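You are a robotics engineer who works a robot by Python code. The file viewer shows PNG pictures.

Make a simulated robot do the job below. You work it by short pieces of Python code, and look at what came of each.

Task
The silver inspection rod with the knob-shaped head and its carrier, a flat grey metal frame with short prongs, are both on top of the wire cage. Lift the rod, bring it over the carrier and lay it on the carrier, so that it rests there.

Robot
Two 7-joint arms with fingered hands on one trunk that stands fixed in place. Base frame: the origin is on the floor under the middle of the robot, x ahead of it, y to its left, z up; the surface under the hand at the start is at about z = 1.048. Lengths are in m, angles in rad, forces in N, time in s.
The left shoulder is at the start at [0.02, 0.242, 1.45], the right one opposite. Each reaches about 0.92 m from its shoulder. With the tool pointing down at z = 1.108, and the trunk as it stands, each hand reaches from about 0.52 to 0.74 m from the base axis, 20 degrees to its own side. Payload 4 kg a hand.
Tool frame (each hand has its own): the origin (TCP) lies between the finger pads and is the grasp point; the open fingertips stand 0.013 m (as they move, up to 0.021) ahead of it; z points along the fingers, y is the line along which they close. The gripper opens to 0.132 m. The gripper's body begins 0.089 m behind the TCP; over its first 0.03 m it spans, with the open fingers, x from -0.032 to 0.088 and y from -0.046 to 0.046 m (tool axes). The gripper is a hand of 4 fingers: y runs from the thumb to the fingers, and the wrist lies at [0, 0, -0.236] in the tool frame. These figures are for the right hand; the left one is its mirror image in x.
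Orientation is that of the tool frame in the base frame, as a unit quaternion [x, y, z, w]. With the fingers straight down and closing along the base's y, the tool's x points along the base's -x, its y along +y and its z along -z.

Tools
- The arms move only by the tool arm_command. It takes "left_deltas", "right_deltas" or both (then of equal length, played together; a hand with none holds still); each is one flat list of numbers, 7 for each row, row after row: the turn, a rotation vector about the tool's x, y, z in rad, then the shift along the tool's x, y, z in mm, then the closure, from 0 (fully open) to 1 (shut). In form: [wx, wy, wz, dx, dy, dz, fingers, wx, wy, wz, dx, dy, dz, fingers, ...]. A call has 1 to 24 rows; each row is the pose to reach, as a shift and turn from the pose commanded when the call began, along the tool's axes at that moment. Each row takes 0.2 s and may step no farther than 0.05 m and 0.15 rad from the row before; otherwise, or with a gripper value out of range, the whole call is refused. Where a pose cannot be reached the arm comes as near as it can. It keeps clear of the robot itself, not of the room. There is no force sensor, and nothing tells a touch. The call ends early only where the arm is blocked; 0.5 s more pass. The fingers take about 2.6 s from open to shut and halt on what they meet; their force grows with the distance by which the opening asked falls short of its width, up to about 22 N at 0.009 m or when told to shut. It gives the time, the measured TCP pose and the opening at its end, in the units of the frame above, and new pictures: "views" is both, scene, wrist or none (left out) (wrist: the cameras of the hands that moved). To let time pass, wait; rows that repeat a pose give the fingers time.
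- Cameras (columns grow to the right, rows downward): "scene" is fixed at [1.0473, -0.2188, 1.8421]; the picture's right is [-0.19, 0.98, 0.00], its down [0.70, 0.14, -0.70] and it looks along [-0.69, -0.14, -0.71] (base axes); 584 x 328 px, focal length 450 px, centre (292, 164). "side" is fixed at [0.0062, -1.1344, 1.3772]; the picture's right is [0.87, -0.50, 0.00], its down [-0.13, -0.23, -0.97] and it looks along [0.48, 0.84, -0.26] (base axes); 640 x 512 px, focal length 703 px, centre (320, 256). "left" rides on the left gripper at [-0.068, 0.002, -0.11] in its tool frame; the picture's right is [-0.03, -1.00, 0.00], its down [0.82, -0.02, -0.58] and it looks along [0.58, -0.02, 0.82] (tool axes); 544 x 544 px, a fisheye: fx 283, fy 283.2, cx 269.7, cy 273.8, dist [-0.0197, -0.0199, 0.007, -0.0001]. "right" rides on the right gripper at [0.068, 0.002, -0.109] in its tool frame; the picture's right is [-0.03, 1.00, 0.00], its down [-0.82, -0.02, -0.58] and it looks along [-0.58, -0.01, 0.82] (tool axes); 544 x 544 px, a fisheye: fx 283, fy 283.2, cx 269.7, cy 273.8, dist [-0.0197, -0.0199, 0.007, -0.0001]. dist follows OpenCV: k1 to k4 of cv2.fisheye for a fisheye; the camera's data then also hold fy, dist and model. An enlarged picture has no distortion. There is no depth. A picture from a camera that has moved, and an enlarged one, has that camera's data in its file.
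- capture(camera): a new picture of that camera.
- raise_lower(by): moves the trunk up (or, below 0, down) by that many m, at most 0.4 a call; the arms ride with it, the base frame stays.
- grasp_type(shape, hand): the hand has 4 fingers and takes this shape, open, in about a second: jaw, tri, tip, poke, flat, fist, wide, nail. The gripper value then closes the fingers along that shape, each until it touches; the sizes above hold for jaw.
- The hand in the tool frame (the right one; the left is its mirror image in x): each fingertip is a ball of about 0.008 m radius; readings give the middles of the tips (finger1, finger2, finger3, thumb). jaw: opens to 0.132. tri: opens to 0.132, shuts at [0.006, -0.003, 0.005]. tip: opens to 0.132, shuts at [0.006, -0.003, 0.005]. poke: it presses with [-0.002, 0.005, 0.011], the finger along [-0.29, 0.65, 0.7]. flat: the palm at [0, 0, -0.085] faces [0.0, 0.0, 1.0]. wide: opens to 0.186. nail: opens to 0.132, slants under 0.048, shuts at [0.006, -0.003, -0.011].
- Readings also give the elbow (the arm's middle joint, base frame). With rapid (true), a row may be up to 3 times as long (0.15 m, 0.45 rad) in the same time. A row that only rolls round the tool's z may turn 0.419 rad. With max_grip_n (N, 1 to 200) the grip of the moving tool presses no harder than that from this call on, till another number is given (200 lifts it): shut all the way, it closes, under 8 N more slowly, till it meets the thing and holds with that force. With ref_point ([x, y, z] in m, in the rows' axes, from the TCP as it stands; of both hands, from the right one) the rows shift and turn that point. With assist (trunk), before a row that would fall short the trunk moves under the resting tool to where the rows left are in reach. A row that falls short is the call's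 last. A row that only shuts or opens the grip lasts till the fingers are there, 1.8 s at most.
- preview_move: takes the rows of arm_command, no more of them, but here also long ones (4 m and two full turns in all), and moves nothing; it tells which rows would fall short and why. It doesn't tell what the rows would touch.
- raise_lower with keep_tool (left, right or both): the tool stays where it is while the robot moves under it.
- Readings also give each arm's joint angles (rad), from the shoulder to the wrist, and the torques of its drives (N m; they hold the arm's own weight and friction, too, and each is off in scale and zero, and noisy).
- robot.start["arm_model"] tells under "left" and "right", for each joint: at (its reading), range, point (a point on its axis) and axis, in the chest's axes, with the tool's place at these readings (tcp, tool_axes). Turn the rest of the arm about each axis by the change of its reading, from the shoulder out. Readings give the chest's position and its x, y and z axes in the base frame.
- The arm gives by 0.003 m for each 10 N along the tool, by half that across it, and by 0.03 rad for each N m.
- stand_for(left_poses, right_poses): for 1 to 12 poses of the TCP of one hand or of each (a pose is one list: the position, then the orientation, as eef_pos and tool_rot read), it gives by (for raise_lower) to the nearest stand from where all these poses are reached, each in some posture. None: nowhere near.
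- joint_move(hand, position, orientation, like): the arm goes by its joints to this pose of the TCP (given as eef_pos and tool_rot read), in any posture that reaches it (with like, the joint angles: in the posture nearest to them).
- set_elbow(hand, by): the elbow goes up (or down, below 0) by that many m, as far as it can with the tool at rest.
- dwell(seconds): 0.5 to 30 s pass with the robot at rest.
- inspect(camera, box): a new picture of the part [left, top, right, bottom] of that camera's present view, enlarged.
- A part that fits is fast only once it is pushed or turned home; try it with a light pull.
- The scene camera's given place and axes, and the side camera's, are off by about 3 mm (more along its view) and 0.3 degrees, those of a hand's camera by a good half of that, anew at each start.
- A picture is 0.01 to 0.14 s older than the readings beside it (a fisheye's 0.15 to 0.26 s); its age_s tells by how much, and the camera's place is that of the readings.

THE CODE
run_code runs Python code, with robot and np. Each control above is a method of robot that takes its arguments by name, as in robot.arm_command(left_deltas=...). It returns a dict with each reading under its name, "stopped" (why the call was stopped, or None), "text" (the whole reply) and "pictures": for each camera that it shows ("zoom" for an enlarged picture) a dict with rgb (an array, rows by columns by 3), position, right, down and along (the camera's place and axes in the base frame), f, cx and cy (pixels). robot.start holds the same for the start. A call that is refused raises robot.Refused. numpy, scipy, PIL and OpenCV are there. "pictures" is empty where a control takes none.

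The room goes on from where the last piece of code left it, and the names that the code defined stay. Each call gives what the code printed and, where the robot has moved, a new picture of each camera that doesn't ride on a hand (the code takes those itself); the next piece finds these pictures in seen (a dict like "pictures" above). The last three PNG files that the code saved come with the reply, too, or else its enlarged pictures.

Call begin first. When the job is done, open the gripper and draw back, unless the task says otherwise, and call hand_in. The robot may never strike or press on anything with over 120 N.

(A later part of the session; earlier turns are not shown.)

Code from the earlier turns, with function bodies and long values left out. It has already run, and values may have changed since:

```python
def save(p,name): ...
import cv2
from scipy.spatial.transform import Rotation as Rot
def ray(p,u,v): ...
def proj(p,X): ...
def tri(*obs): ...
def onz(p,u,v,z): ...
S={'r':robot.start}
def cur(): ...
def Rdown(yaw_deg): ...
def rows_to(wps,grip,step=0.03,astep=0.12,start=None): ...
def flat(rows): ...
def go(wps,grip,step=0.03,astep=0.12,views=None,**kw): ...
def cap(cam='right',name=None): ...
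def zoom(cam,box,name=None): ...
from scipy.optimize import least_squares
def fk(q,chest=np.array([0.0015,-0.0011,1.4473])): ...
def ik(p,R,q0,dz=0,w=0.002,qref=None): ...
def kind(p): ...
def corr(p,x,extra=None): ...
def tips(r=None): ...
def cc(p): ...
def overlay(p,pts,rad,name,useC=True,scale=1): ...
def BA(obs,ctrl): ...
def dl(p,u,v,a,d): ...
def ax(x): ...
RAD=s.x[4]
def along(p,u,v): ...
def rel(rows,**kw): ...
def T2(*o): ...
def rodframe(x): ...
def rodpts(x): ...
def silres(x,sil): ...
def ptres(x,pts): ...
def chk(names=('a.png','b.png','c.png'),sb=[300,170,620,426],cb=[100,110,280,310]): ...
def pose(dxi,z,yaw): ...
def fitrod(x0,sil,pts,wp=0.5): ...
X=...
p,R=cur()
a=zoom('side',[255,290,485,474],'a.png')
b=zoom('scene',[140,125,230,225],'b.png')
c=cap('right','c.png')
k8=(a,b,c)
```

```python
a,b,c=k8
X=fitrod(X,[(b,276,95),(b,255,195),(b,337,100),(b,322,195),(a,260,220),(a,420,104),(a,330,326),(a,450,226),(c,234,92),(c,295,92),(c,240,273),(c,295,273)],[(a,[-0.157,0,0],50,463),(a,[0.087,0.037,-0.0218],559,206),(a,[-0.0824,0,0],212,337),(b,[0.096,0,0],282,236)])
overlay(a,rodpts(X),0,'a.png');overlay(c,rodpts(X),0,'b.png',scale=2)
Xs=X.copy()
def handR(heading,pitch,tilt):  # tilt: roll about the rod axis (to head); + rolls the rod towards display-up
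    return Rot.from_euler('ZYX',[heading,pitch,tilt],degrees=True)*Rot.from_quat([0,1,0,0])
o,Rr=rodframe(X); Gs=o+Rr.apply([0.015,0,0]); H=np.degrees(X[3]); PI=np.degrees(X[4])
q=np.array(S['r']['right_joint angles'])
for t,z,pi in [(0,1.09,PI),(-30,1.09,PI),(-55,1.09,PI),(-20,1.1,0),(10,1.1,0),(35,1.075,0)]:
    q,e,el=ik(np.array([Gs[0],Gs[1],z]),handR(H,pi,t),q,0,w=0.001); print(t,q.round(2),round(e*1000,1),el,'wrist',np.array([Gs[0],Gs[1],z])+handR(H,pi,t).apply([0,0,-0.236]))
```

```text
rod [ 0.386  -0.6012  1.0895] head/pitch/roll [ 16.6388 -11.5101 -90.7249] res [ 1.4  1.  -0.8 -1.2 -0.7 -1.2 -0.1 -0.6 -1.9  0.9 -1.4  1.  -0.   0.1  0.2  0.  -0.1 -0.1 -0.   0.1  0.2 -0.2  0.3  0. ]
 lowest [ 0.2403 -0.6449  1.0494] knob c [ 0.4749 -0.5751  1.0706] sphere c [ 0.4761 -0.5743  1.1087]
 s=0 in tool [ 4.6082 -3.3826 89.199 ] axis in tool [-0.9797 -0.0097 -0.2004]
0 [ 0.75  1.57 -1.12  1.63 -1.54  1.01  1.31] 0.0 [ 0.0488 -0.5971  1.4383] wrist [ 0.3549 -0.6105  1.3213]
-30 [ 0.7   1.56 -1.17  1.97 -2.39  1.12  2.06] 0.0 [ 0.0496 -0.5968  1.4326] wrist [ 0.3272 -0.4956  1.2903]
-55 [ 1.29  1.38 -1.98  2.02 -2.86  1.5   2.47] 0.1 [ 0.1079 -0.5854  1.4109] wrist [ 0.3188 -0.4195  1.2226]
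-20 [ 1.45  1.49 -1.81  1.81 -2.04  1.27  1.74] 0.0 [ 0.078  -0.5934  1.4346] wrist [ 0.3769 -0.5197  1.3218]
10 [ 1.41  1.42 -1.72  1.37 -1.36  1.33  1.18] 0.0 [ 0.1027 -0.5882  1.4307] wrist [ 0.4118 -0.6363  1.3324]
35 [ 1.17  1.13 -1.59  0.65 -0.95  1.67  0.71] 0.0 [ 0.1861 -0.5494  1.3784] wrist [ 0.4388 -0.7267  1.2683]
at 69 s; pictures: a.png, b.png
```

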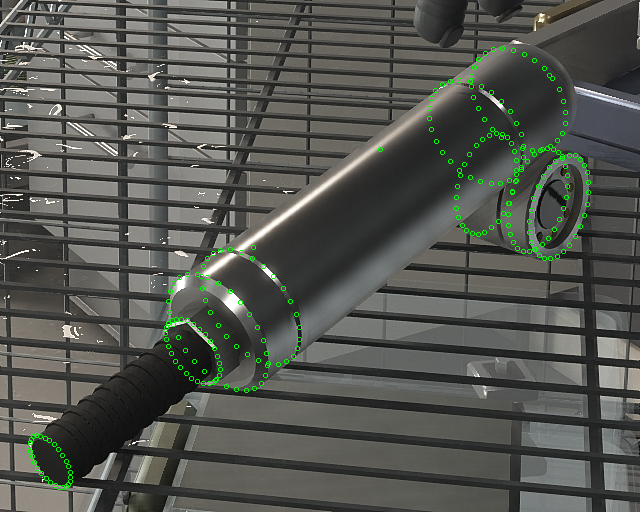

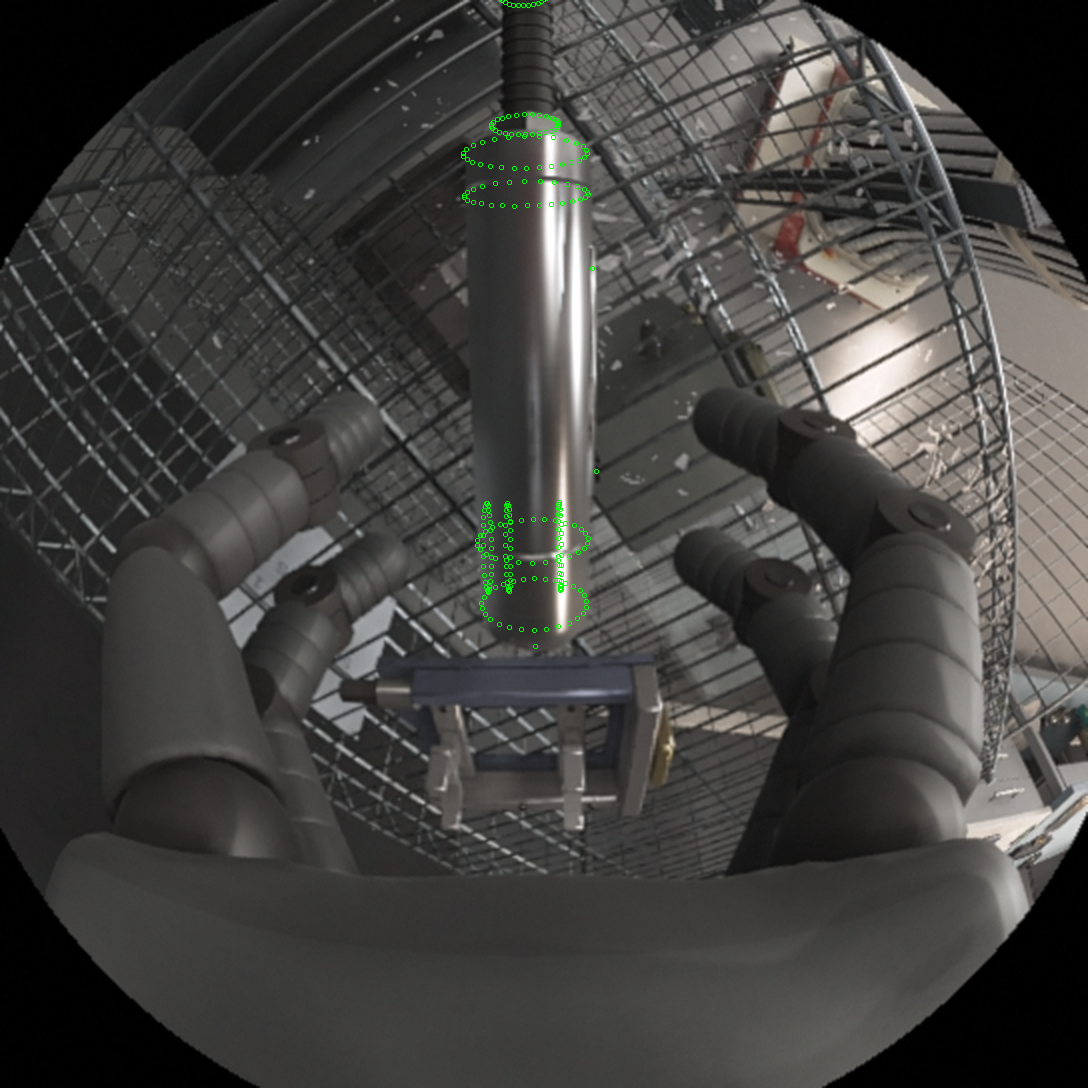

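```python
Rg2=handR(H,PI,-45); G2=Gs-Rg2.apply([0,0,0.004])
pre=G2-Rg2.apply([0,0,0.065])
print(G2,pre)
w=[(pre+[0,0,0.02],Rg2),(pre,Rg2),(G2,Rg2),(G2+[0,0,0.005],handR(H,PI,-5)),(G2+[0,0,-0.012],handR(H,-4,32))]
print(robot.preview_move(right_deltas=flat(rows_to(w,0.5,step=1,astep=3)))['text'])
r=go(w[:2],0.5,step=0.012,astep=0.06)
k9=chk(sb=[240,240,560,496],cb=[120,110,300,240])
```

```text
[ 0.3987 -0.5945  1.0953] [ 0.3768 -0.5531  1.1403]
every row is in reach
right fingertips at the last pose, as now bent (base frame): [[0.369, -0.565, 1.101], [0.403, -0.555, 1.104], [0.426, -0.62, 1.061], [0.391, -0.631, 1.058]]
stopped None pos [ 0.3765 -0.5553  1.1422] err [-0.257  -2.2492  1.871 ] roterr [ 0.0486  0.0448 -0.1451] open 0.0656
 q [0.677, 1.532, -1.15, 2.251, -2.674, 1.527, 2.29] tau [5.02, 8.55, 7.89, 1.4, -0.94, 0.36, 0.07] elbow [0.0577, -0.5934, 1.4271]
tcp [ 0.3764 -0.5552  1.1425] open 0.0656 tau [5.28, 8.53, 8.04, 1.08, -0.95, 0.4, 0.01]
at 73 s; pictures: scene, side, a.png, b.png, c.png
```

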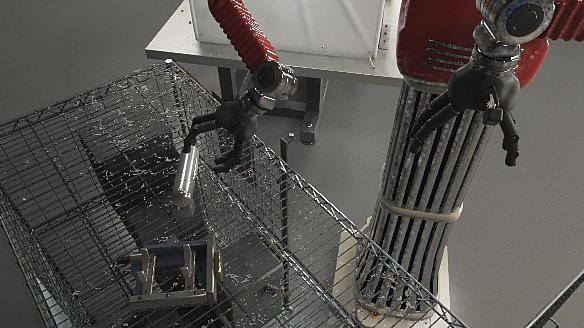

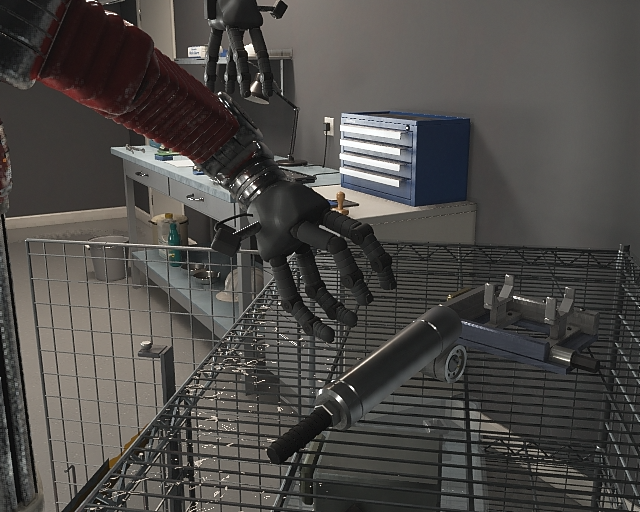

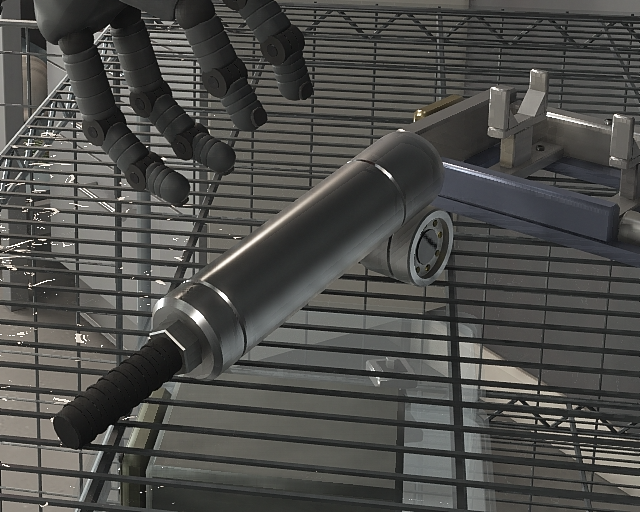

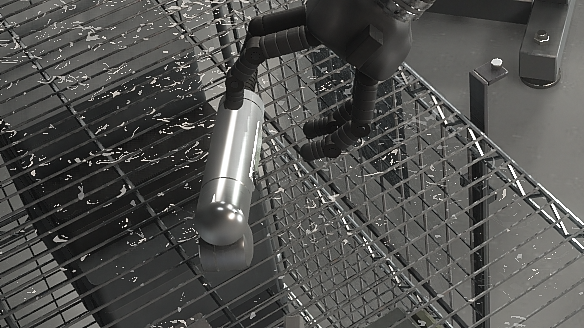

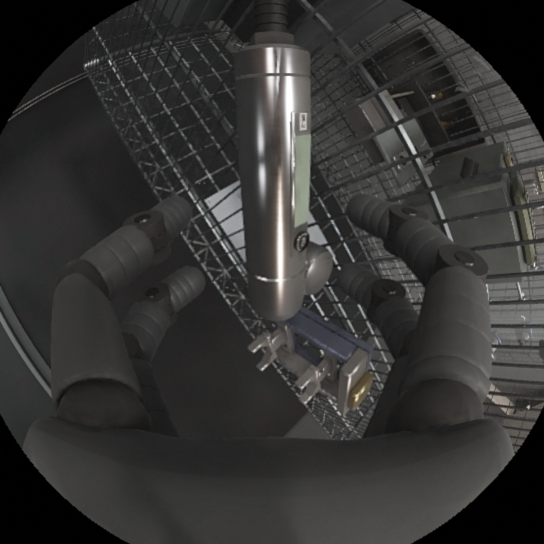

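```python
def rodtool(c,sil,guess_z):
    # rod axis in tool frame from the hand camera's silhouette points (radius known)
    p,Rt=cur()
    def f(x):
        o=p+Rt.apply([0,x[0],x[1]]); d=Rt.apply([-1,x[2],x[3]]); d/=np.linalg.norm(d)
        return [dl(c,u,v,o,d)-RAD for u,v in sil]
    s=least_squares(f,[0,guess_z,0,0],x_scale=0.001); print('axis y,z mm',s.x[:2]*1000,'yaw,pitch deg',np.degrees(s.x[2:]),(s.fun*1000).round(1)); return s.x
r=go([(G2-Rg2.apply([0,0,0.025]),Rg2)],0.53,step=0.006)
r=go([(G2,Rg2)],0.53,step=0.004)
k10=chk(sb=[260,280,490,464],cb=[140,130,260,220])
p,Rt=cur(); print('axis pt in tool',Rt.inv().apply(Gs-p)*1000); print(tips())
overlay(k10[2],rodpts(X),0,'c.png',scale=2)
```

```text
stopped None pos [ 0.3918 -0.5772  1.1118] err [ 1.5366  1.3347 -0.8136] roterr [-0.0454 -0.0709 -0.0867] open 0.0618
 q [0.648, 1.496, -1.168, 2.128, -2.714, 1.433, 2.278] tau [5.66, 8.7, 8.5, 0.97, -1.02, 0.35, 0.04] elbow [0.0636, -0.5917, 1.4123]
stopped None pos [ 0.3976 -0.5965  1.0948] err [-1.1049 -2.0378 -0.4914] roterr [0.1219 0.3581 0.3377] open 0.0618
 q [0.63, 1.48, -1.176, 2.047, -2.728, 1.37, 2.274] tau [5.1, 8.7, 8.09, 1.0, -1.04, 0.33, -0.02] elbow [0.0671, -0.5924, 1.4097]
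tcp [ 0.3977 -0.597   1.0944] open 0.0618 tau [5.32, 9.55, 8.33, 1.07, -0.97, 0.38, 0.04]
axis pt in tool [-1.8404  1.148   2.0926]
[[ 0.3799 -0.5772  1.0615]
 [ 0.4142 -0.567   1.0678]
 [ 0.4184 -0.6228  1.1215]
 [ 0.3831 -0.6348  1.1142]]
at 77 s; pictures: scene, side, a.png, b.png, c.png
```

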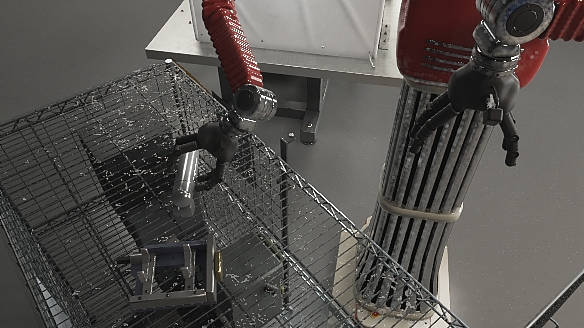

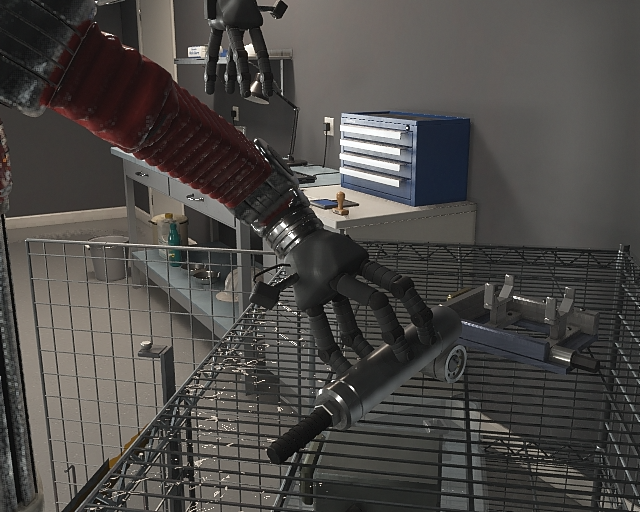

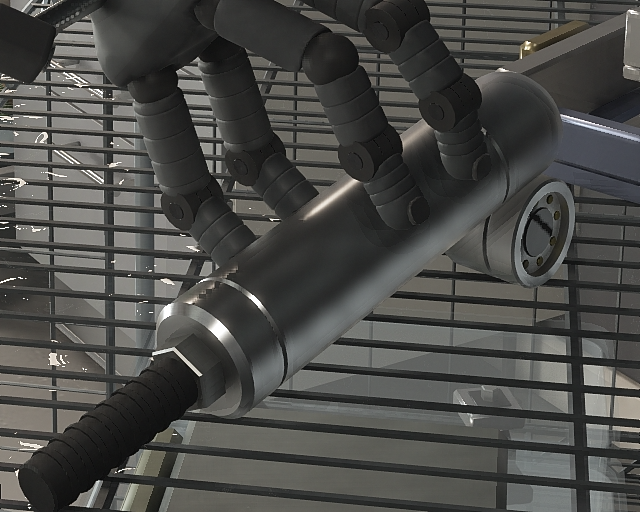

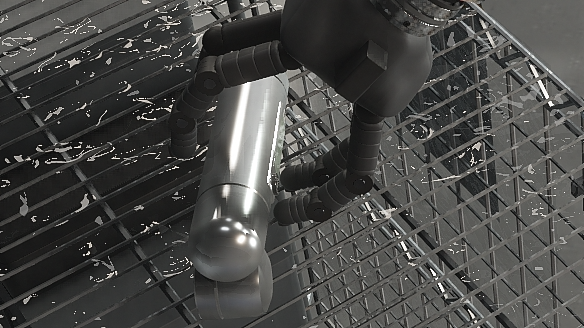

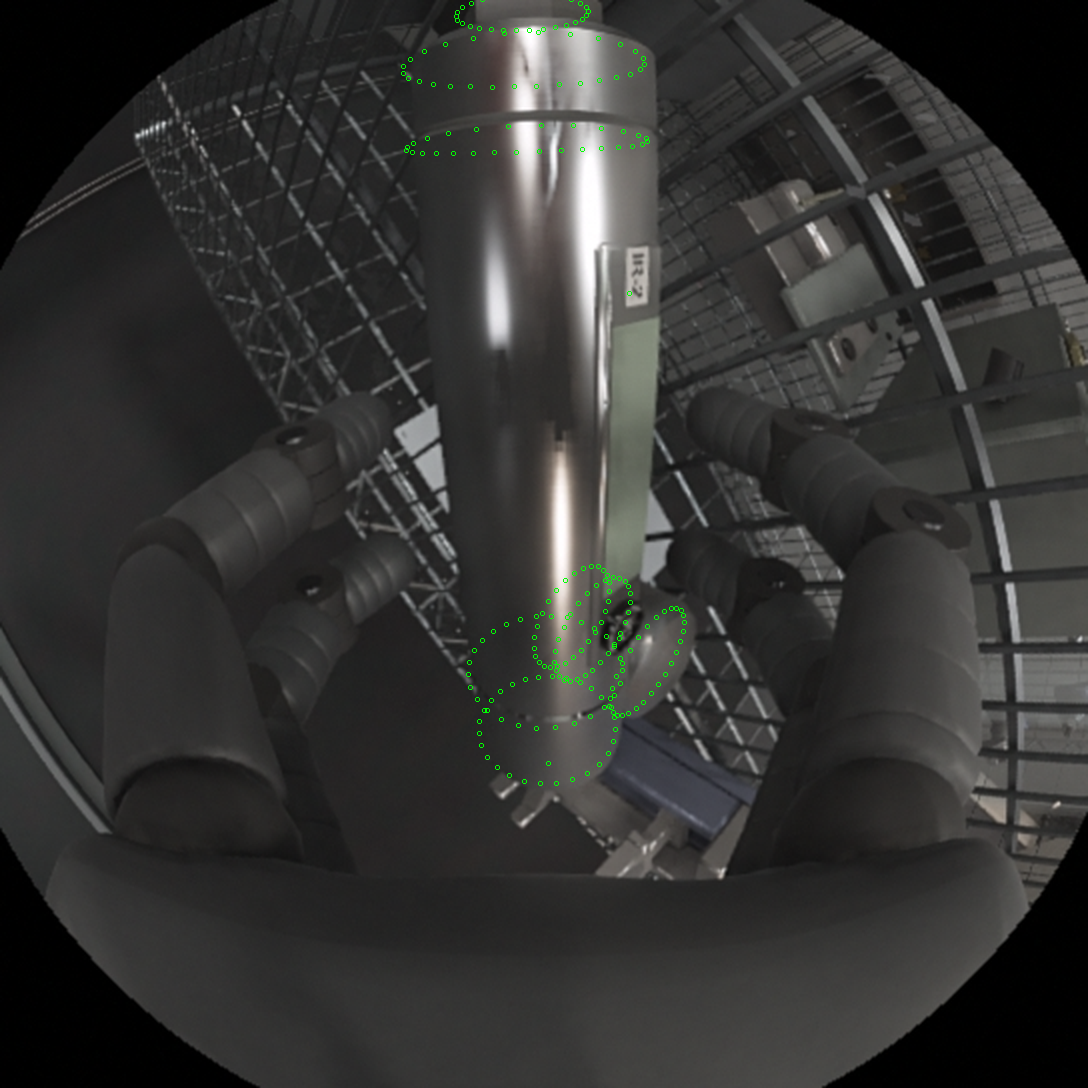

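```python
rel([[0,0,0,0,1.2,-1.0,0.53],[0,0,0,0,2.2,-2.0,0.57]])
r=rel([[0,0,0,0,0,0,g] for g in (0.60,0.63,0.66,0.69,0.72,0.76,0.85)])
k11=chk(sb=[260,280,490,464],cb=[140,130,260,220]); print(S['r']['right_fingertips'])
```

```text
stopped None pos [ 0.3967 -0.594   1.0956] open 0.0556 tau [5.81, 8.85, 8.26, 0.68, -0.95, 0.37, 0.02]
stopped None pos [ 0.3966 -0.5938  1.0958] open 0.039 tau [5.26, 9.66, 8.39, 1.13, -1.08, 0.42, 0.03]
tcp [ 0.3966 -0.5938  1.0958] open 0.0389 tau [5.32, 9.38, 8.24, 1.13, -1.03, 0.42, 0.03]
[[0.0178, 0.0261, 0.0048], [-0.0177, 0.0272, 0.0034], [-0.0186, -0.0256, 0.0051], [0.0188, -0.0261, 0.0051]]
at 81 s; pictures: scene, side, a.png, b.png, c.png
```

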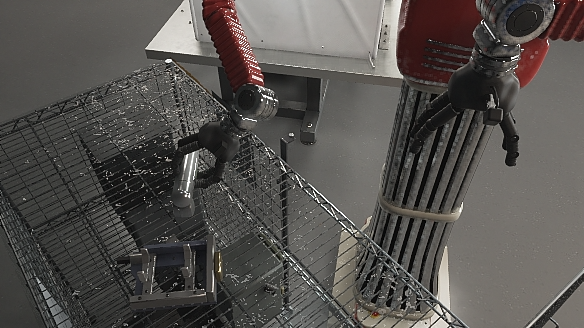

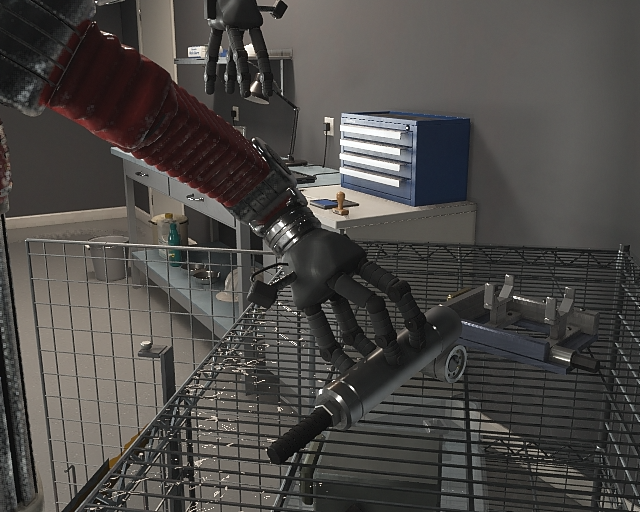

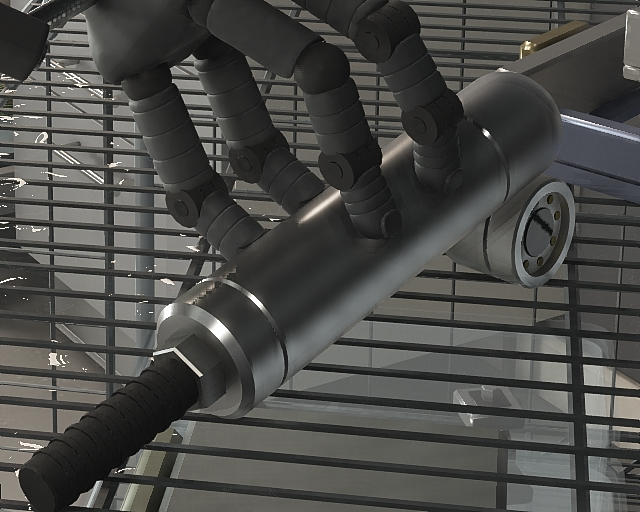

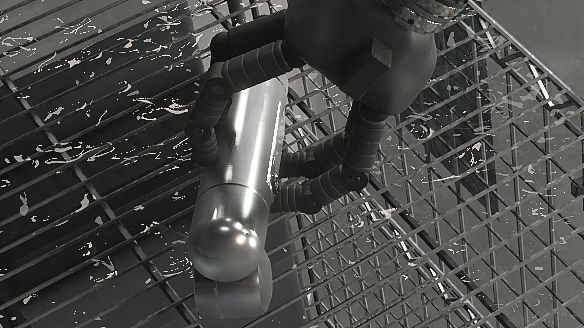

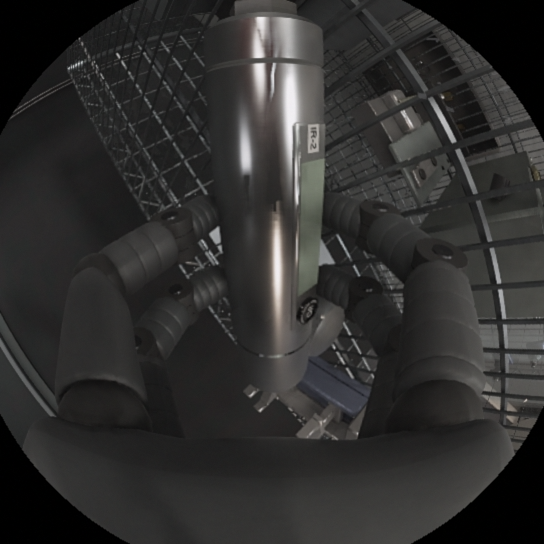

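```python
from scipy.optimize import brentq
pG,RG_=cur(); oX,RX=rodframe(Xs)
REL_o=RG_.inv().apply(oX-pG); REL_R=RG_.inv()*RX   # rod in tool
ZS=1.0492
def rodstate(xy,H,roll,clear):
    def lows(pi):
        P=rodpts(np.array([0,0,0,np.radians(H),np.radians(pi),np.radians(roll)])); 
        return P[:4*28,2].min(),P[4*28:-3,2].min()
    pi=brentq(lambda p:lows(p)[0]-lows(p)[1],-20,5)
    return np.array([xy[0],xy[1],ZS+clear-lows(pi)[0],np.radians(H),np.radians(pi),np.radians(roll)])
def handfor(x):
    o,R=rodframe(x); Rt=R*REL_R.inv(); return (o-Rt.apply(REL_o),Rt)
for ro in (-90.7,-75,-60,-45,-30,-20,-13):
    x=rodstate(Xs[:2],H,ro,0.0); ph,Rh=handfor(x)
    tp=[ph+Rh.apply([sx,y,z]) for sx in(-.018,.018) for y,z in((-.027,.005),(-.044,-.012),(-.035,.005),(-.051,-.013))]
    print(ro,x[2].round(4),np.degrees(x[4]).round(1),ph,'lowest finger',(np.array(tp)[:,2].reshape(2,4).min(0)-0.0085).round(4))
w=[handfor(rodstate(Xs[:2],H,ro,cl)) for ro,cl in((-90,0.004),(-80,0.004),(-70,0.004),(-60,0.004),(-45,0.004))]
r=go(w,0.85,step=0.003,astep=0.065)
k12=chk(sb=[260,280,490,464],cb=[140,130,260,220]); print(S['r']['right_fingertips'])
```

```text
-90.7 1.089 -11.4 [ 0.3966 -0.5938  1.0952] lowest finger [1.0984 1.122  1.104  1.1276]
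-75 1.0911 -12.2 [ 0.3967 -0.595   1.0985] lowest finger [1.0949 1.1175 1.0987 1.1217]
-60 1.0909 -12.1 [ 0.3969 -0.5963  1.0988] lowest finger [1.0884 1.1086 1.0903 1.1113]
-45 1.0881 -11.1 [ 0.3974 -0.5976  1.096 ] lowest finger [1.0789 1.0954 1.0788 1.0964]
-30 1.0831 -9.0 [ 0.3981 -0.5989  1.0905] lowest finger [1.0674 1.079  1.0652 1.0781]
-20 1.0797 -6.4 [ 0.3987 -0.5996  1.0862] lowest finger [1.0597 1.0677 1.0563 1.0655]
-13 1.077 -4.3 [ 0.3991 -0.6001  1.0827] lowest finger [1.0542 1.0594 1.0499 1.0565]
stopped None pos [ 0.3983 -0.5952  1.0985] err [ 0.874   2.3927 -1.5117] roterr [-0.3664  0.1459 -0.0174] open 0.0389
 q [0.712, 1.58, -1.056, 1.625, -1.513, 1.049, 1.304] tau [6.74, 10.95, 11.26, -0.36, 0.18, -0.15, 0.05] elbow [0.0464, -0.598, 1.441]
tcp [ 0.3983 -0.5952  1.0988] open 0.0389 tau [6.3, 11.31, 11.4, -0.11, -0.06, -0.18, 0.06]
[[0.0178, 0.0261, 0.0048], [-0.0176, 0.0262, 0.0044], [-0.0186, -0.0256, 0.0051], [0.0188, -0.0261, 0.0051]]
at 85 s; pictures: scene, side, a.png, b.png, c.png
```

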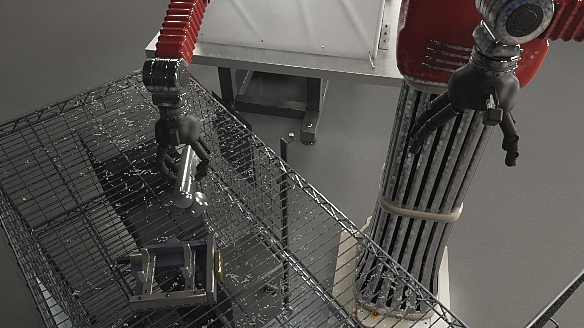

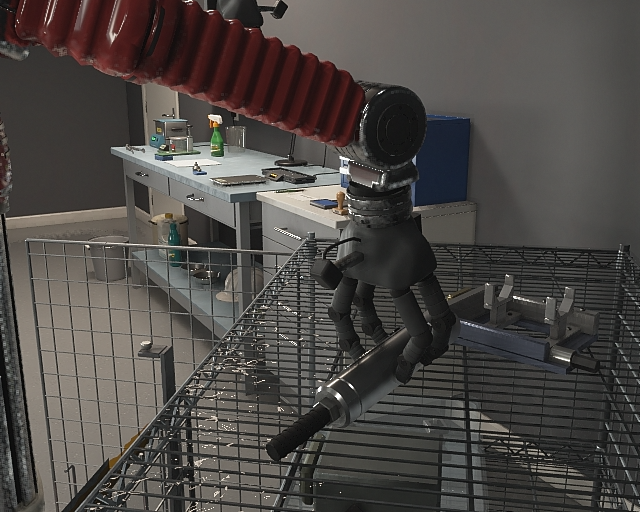

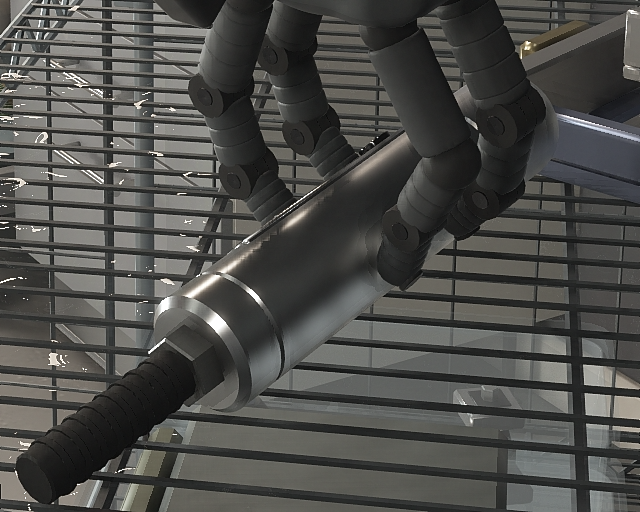

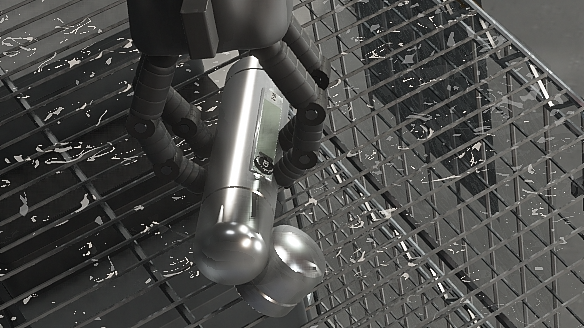

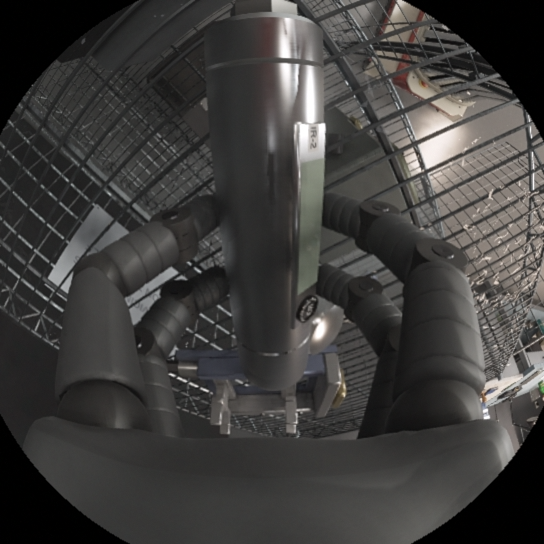

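```python
def track(pa,pb,boxes):
    A=cv2.cvtColor(pa['rgb'].astype(np.uint8),cv2.COLOR_RGB2GRAY).astype(np.float32);B=cv2.cvtColor(pb['rgb'].astype(np.uint8),cv2.COLOR_RGB2GRAY).astype(np.float32);out=[]
    for l,t,r_,b in boxes:
        m=12; T_=cv2.resize(A[t:b,l:r_],None,fx=4,fy=4,interpolation=cv2.INTER_CUBIC); I=cv2.resize(B[max(0,t-m):b+m,l-m:r_+m],None,fx=4,fy=4,interpolation=cv2.INTER_CUBIC)
        res=cv2.matchTemplate(I,T_,cv2.TM_CCOEFF_NORMED);_,v,_,loc=cv2.minMaxLoc(res); out.append((loc[0]/4-m,loc[1]/4-(t-max(0,t-m)),round(v,2)))
    return out
bx=[(300,120,324,156),(296,294,320,324),(225,52,305,70)]
print(track(k11[2],k12[2],bx))
taus=[]
for i in range(3):
    for j in range(3):
        r=robot.dwell(seconds=0.5); taus.append(r['right_joint torques'])
    c=cap('right'); print(r['time_s'],r['right_opening'],track(k12[2],c,bx))
S['r']=r; print(np.mean(taus,0),np.std(taus,0)); save(c,'a.png')
```

```text
[(6.5, -0.25, 0.44), (-0.25, -2.0, 0.64), (-2.5, -0.25, 0.46)]
86.8 0.0389 [(0.0, 0.0, 1.0), (0.0, 0.0, 0.98), (0.0, 0.0, 1.0)]
88.4 0.0389 [(0.0, 0.0, 1.0), (0.0, 0.0, 0.99), (0.0, 0.0, 1.0)]
89.9 0.0389 [(0.0, 0.0, 0.99), (0.0, 0.0, 0.98), (0.0, 0.0, 1.0)]
[ 6.3278 11.09   11.1744 -0.2144  0.0689 -0.1556  0.0344] [0.0838 0.1437 0.089  0.1679 0.0233 0.0206 0.0217]
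at 90 s; pictures: scene, side, a.png
```

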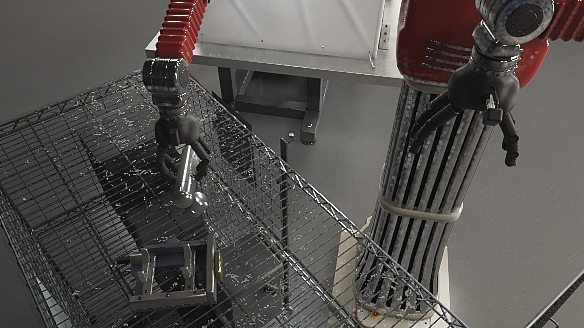

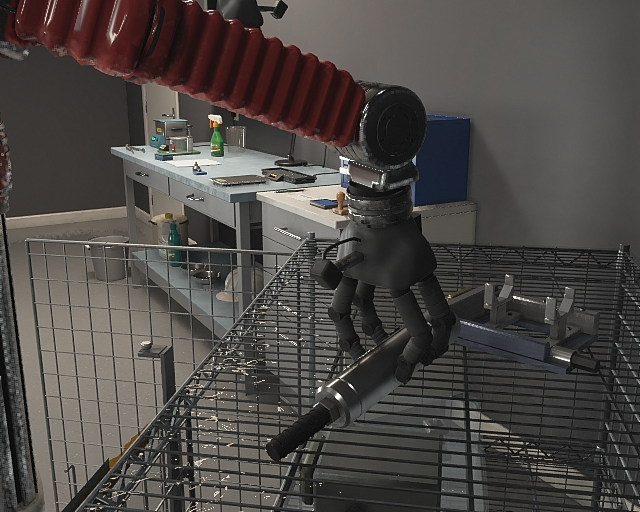

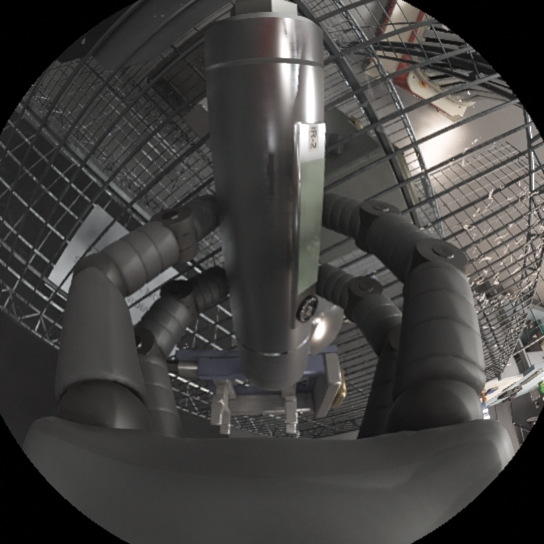

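```python
w=[handfor(rodstate(Xs[:2],H,ro,cl)) for ro,cl in((-35,0.004),(-25,0.004),(-15,0.004),(-15,0.001))]
r=go(w,0.85,step=0.002,astep=0.05)
k13=chk(sb=[260,290,490,474],cb=[140,130,260,220]); print(S['r']['right_fingertips']); print(tips())
print(track(k12[2],k13[2],bx))
```

```text
stopped None pos [ 0.3982 -0.6026  1.0851] err [-0.8166 -2.5915  0.3403] roterr [ 0.4937 -0.3561 -0.2811] open 0.0383
 q [0.897, 1.248, -1.1, 0.888, -1.168, 1.602, 0.798] tau [8.63, 9.82, 8.46, 0.46, 1.15, 0.49, 0.06] elbow [0.135, -0.5682, 1.3773]
tcp [ 0.3981 -0.6026  1.0851] open 0.0383 tau [8.48, 9.56, 8.11, 0.17, 0.97, 0.62, 0.07]
[[0.0178, 0.0261, 0.0048], [-0.0176, 0.0262, 0.0044], [-0.0186, -0.0256, 0.0051], [0.0188, -0.0261, 0.0051]]
[[ 0.3732 -0.584   1.0925]
 [ 0.407  -0.574   1.0959]
 [ 0.4229 -0.6156  1.0695]
 [ 0.3874 -0.6267  1.066 ]]
[(6.75, 12.0, 0.46), (-0.5, -0.25, 0.64), (12.0, 1.0, 0.79)]
at 94 s; pictures: scene, side, a.png, b.png, c.png
```

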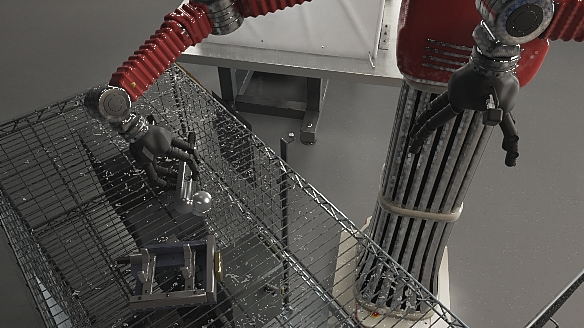

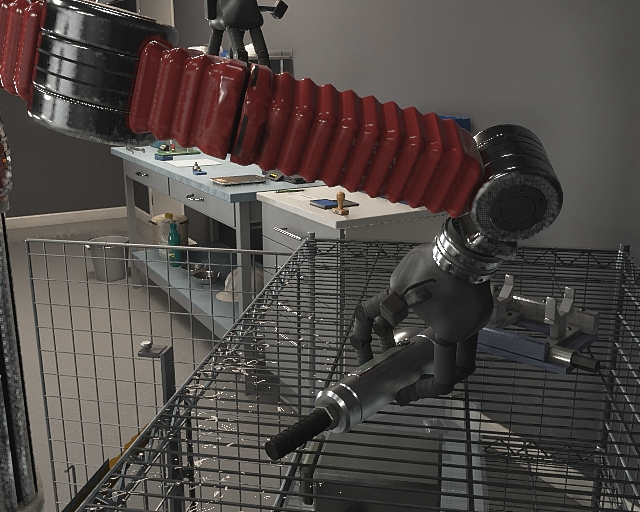

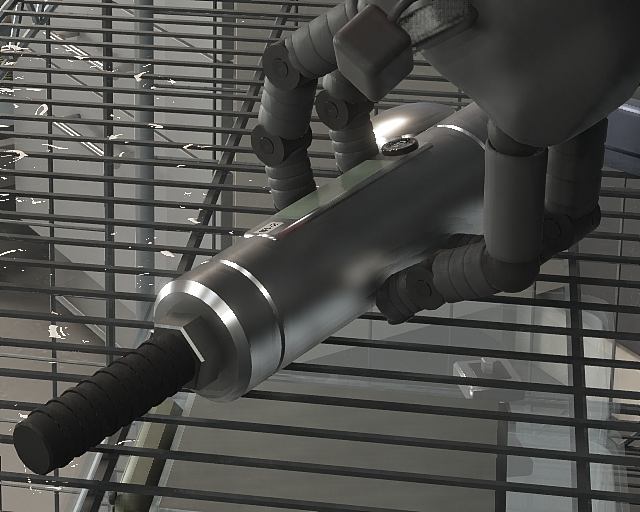

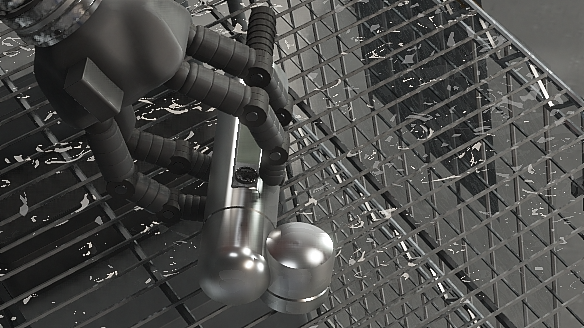

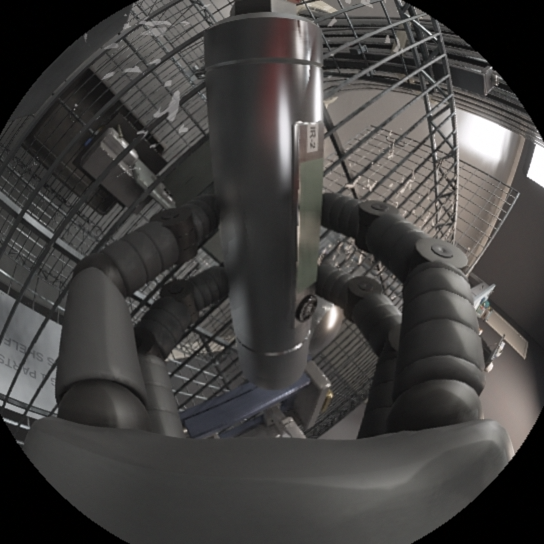

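```python
p,R=cur()
r=go([(p+[0,0,-0.0015],R)],0.85)
r=rel([[0,0,0,0,0,0,g] for g in (0.74,0.71,0.68,0.65,0.62,0.59,0.56)])
k14=chk(sb=[260,290,490,474],cb=[140,130,260,220]); print(tips())
```

```text
stopped None pos [ 0.3978 -0.6018  1.0855] err [-0.3  0.8  1.9] roterr [-0.1092 -0.0173  0.0005] open 0.0383
 q [0.894, 1.251, -1.1, 0.895, -1.164, 1.597, 0.799] tau [8.36, 9.01, 7.29, 0.14, 0.42, 0.63, -0.02] elbow [0.1346, -0.5672, 1.3787]
stopped None pos [ 0.3976 -0.6024  1.0843] open 0.0574 tau [7.97, 9.13, 7.16, 0.04, 0.57, 0.35, 0.02]
tcp [ 0.3976 -0.6025  1.0843] open 0.0575 tau [7.78, 8.93, 7.07, 0.08, 0.54, 0.4, 0.08]
[[ 0.3694 -0.5752  1.0971]
 [ 0.4037 -0.5645  1.1002]
 [ 0.4252 -0.625   1.0628]
 [ 0.3895 -0.6358  1.0601]]
at 97 s; pictures: scene, side, a.png, b.png, c.png
```

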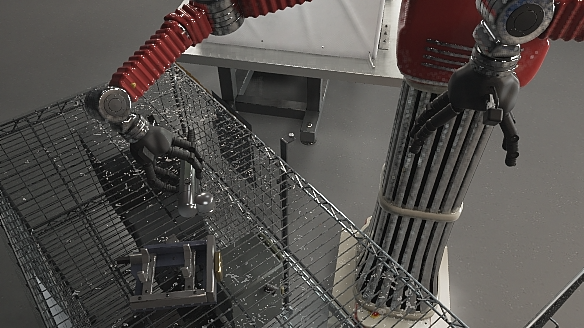

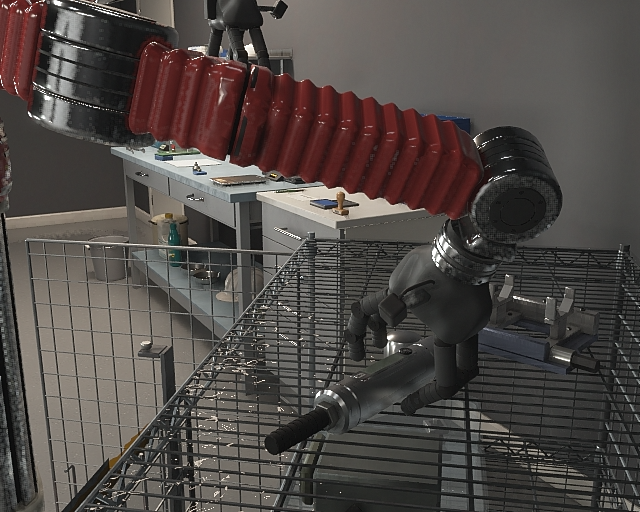

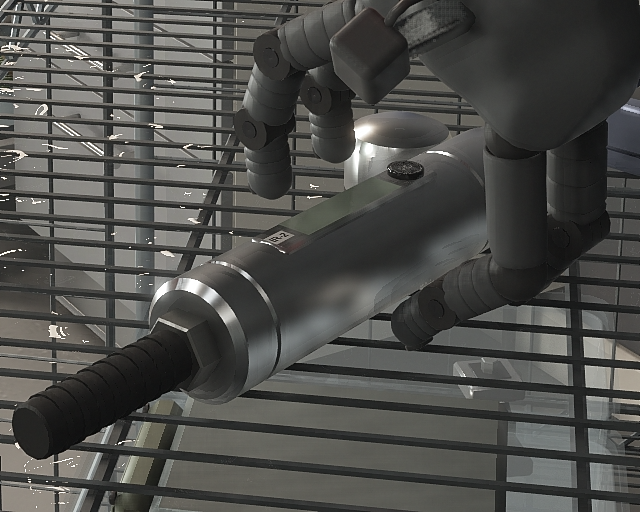

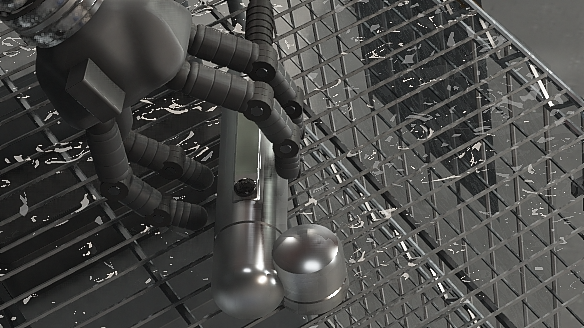

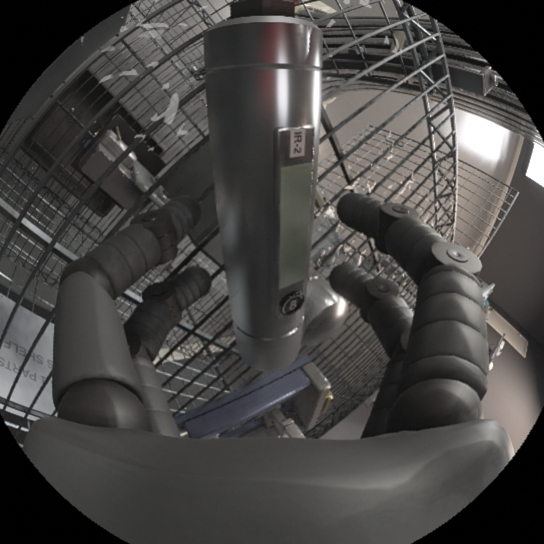

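```python
p,R=cur()
r=go([(p+R.apply([0,-0.001,-0.012]),R),(p+R.apply([0,-0.001,-0.05]),R)],0.56,step=0.006)
r=go([([0.40,-0.60,1.17],Rdown(17))],0.5,step=0.012,astep=0.07)
S['r']=robot.dwell(seconds=0.6)
a=zoom('side',[255,290,485,474],'a.png'); b=zoom('scene',[140,125,230,225],'b.png'); c=cap('right','c.png'); k15=(a,b,c)
```

```text
stopped None pos [ 0.4019 -0.6263  1.1265] err [ 0.212   2.3777 -0.2148] roterr [ 0.1261 -0.0615 -0.1399] open 0.0575
 q [1.011, 1.227, -1.087, 0.768, -1.232, 1.733, 0.761] tau [8.26, 7.43, 6.52, 0.23, 0.4, 0.43, 0.08] elbow [0.1514, -0.5676, 1.3878]
stopped None pos [ 0.3979 -0.5994  1.1696] err [-2.1  0.6 -0.4] roterr [ 0.2437 -0.0795  0.2049] open 0.0647
 q [1.007, 1.504, -1.093, 1.59, -1.613, 1.485, 1.356] tau [6.26, 6.75, 9.92, -0.37, -0.22, 0.13, 0.07] elbow [0.0726, -0.594, 1.44]
at 102 s; pictures: scene, side, a.png, b.png, c.png
```

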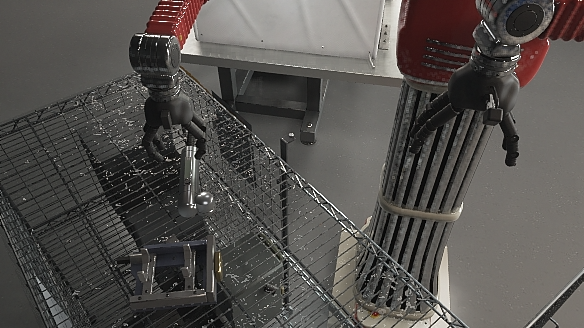

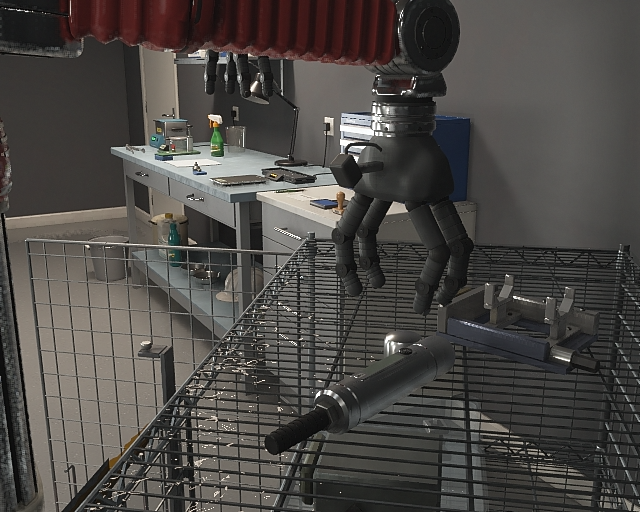

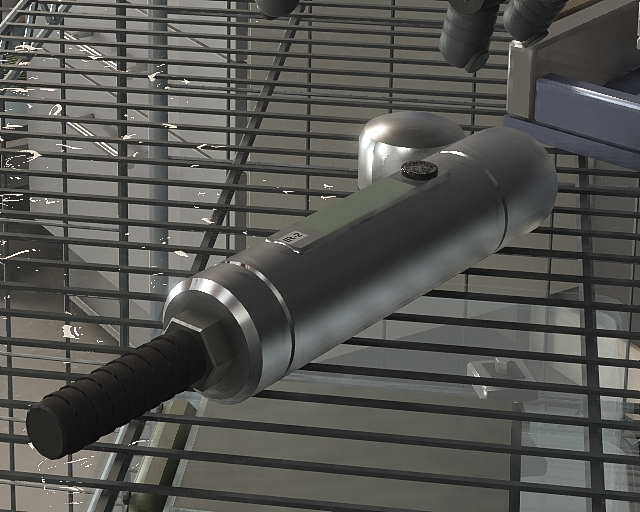

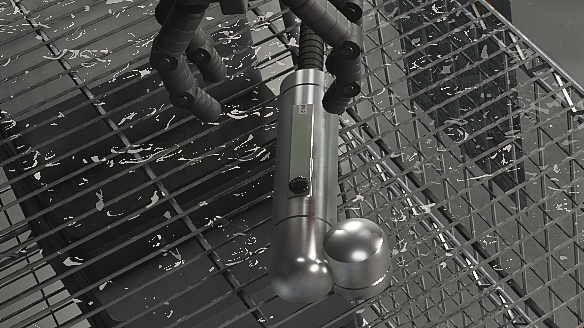

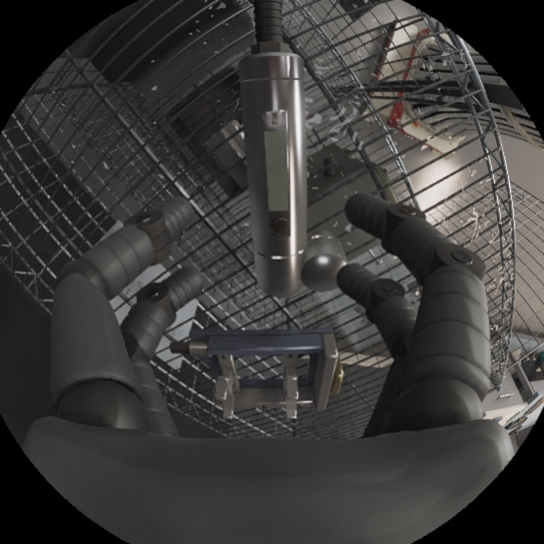

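```python
a,b,c=k15
x0=Xs.copy();x0[2]=1.0712;x0[4]=0;x0[5]=0
X=fitrod(x0,[(b,279,95),(b,273,220),(b,338,120),(b,337,215),(a,210,267),(a,440,152),(a,300,365),(a,490,257),(c,240,85),(c,304,82),(c,254,252),(c,304,250)],[(a,[-0.157,0,0],45,432),(a,[0.0403,0,0.0245],419,167),(b,[0.0403,0,0.0245],299,184),(a,[-0.0352,0,0.0228],293,238),(b,[-0.0352,0,0.0228],303,109),(c,[-0.0352,0,0.0228],276,120)])
Xf=X.copy(); o,Rr=rodframe(X); H=np.degrees(X[3])
G3=o+Rr.apply([0.015,0,0]); G3[2]=1.0712+0.0042
r=go([(G3+[0,0,0.045],Rdown(H))],0.5,step=0.01)
r=go([(G3,Rdown(H))],0.5,step=0.006)
k16=chk(sb=[260,290,490,474],cb=[140,130,260,220])
```

```text
rod [ 0.3826 -0.5994  1.0714] head/pitch/roll [18.704   0.3041 -1.0395] res [ 0.4 -0.7 -0.6  0.1 -0.3  0.2 -0.5  0.1 -0.8  0.4 -0.5 -1.3 -0.5  0.3  0.2 -0.1 -0.1 -0.2  0.2  0.3 -0.3  0.   0.2  0.4  0.   0.2 -0.2  0.1 -0.5
 -0. ]
 lowest [ 0.4511 -0.5165  1.048 ] knob c [ 0.4531 -0.5365  1.0702] sphere c [ 0.4735 -0.5686  1.0708]
 s=0 in tool [15.6472  4.7158 99.3408] axis in tool [-0.9994  0.0333  0.0049]
stopped None pos [ 0.395  -0.5969  1.1211] err [-1.7942 -2.3069  0.7   ] roterr [ 0.0572  0.3577 -0.0512] open 0.0647
 q [0.929, 1.482, -1.138, 1.571, -1.627, 1.367, 1.326] tau [5.99, 8.45, 9.24, 0.39, 0.0, 0.08, 0.08] elbow [0.0763, -0.5934, 1.429]
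stopped None pos [ 0.3999 -0.5943  1.0738] err [ 3.1058  0.2931 -1.6   ] roterr [ 0.0186 -0.1131 -0.183 ] open 0.0647
 q [0.867, 1.435, -1.171, 1.524, -1.648, 1.265, 1.325] tau [6.58, 8.74, 9.23, 0.54, -0.05, 0.01, 0.05] elbow [0.0843, -0.5872, 1.4103]
tcp [ 0.3998 -0.5943  1.0741] open 0.0647 tau [6.84, 9.0, 9.13, 0.52, -0.06, 0.09, 0.04]
at 106 s; pictures: scene, side, a.png, b.png, c.png
```

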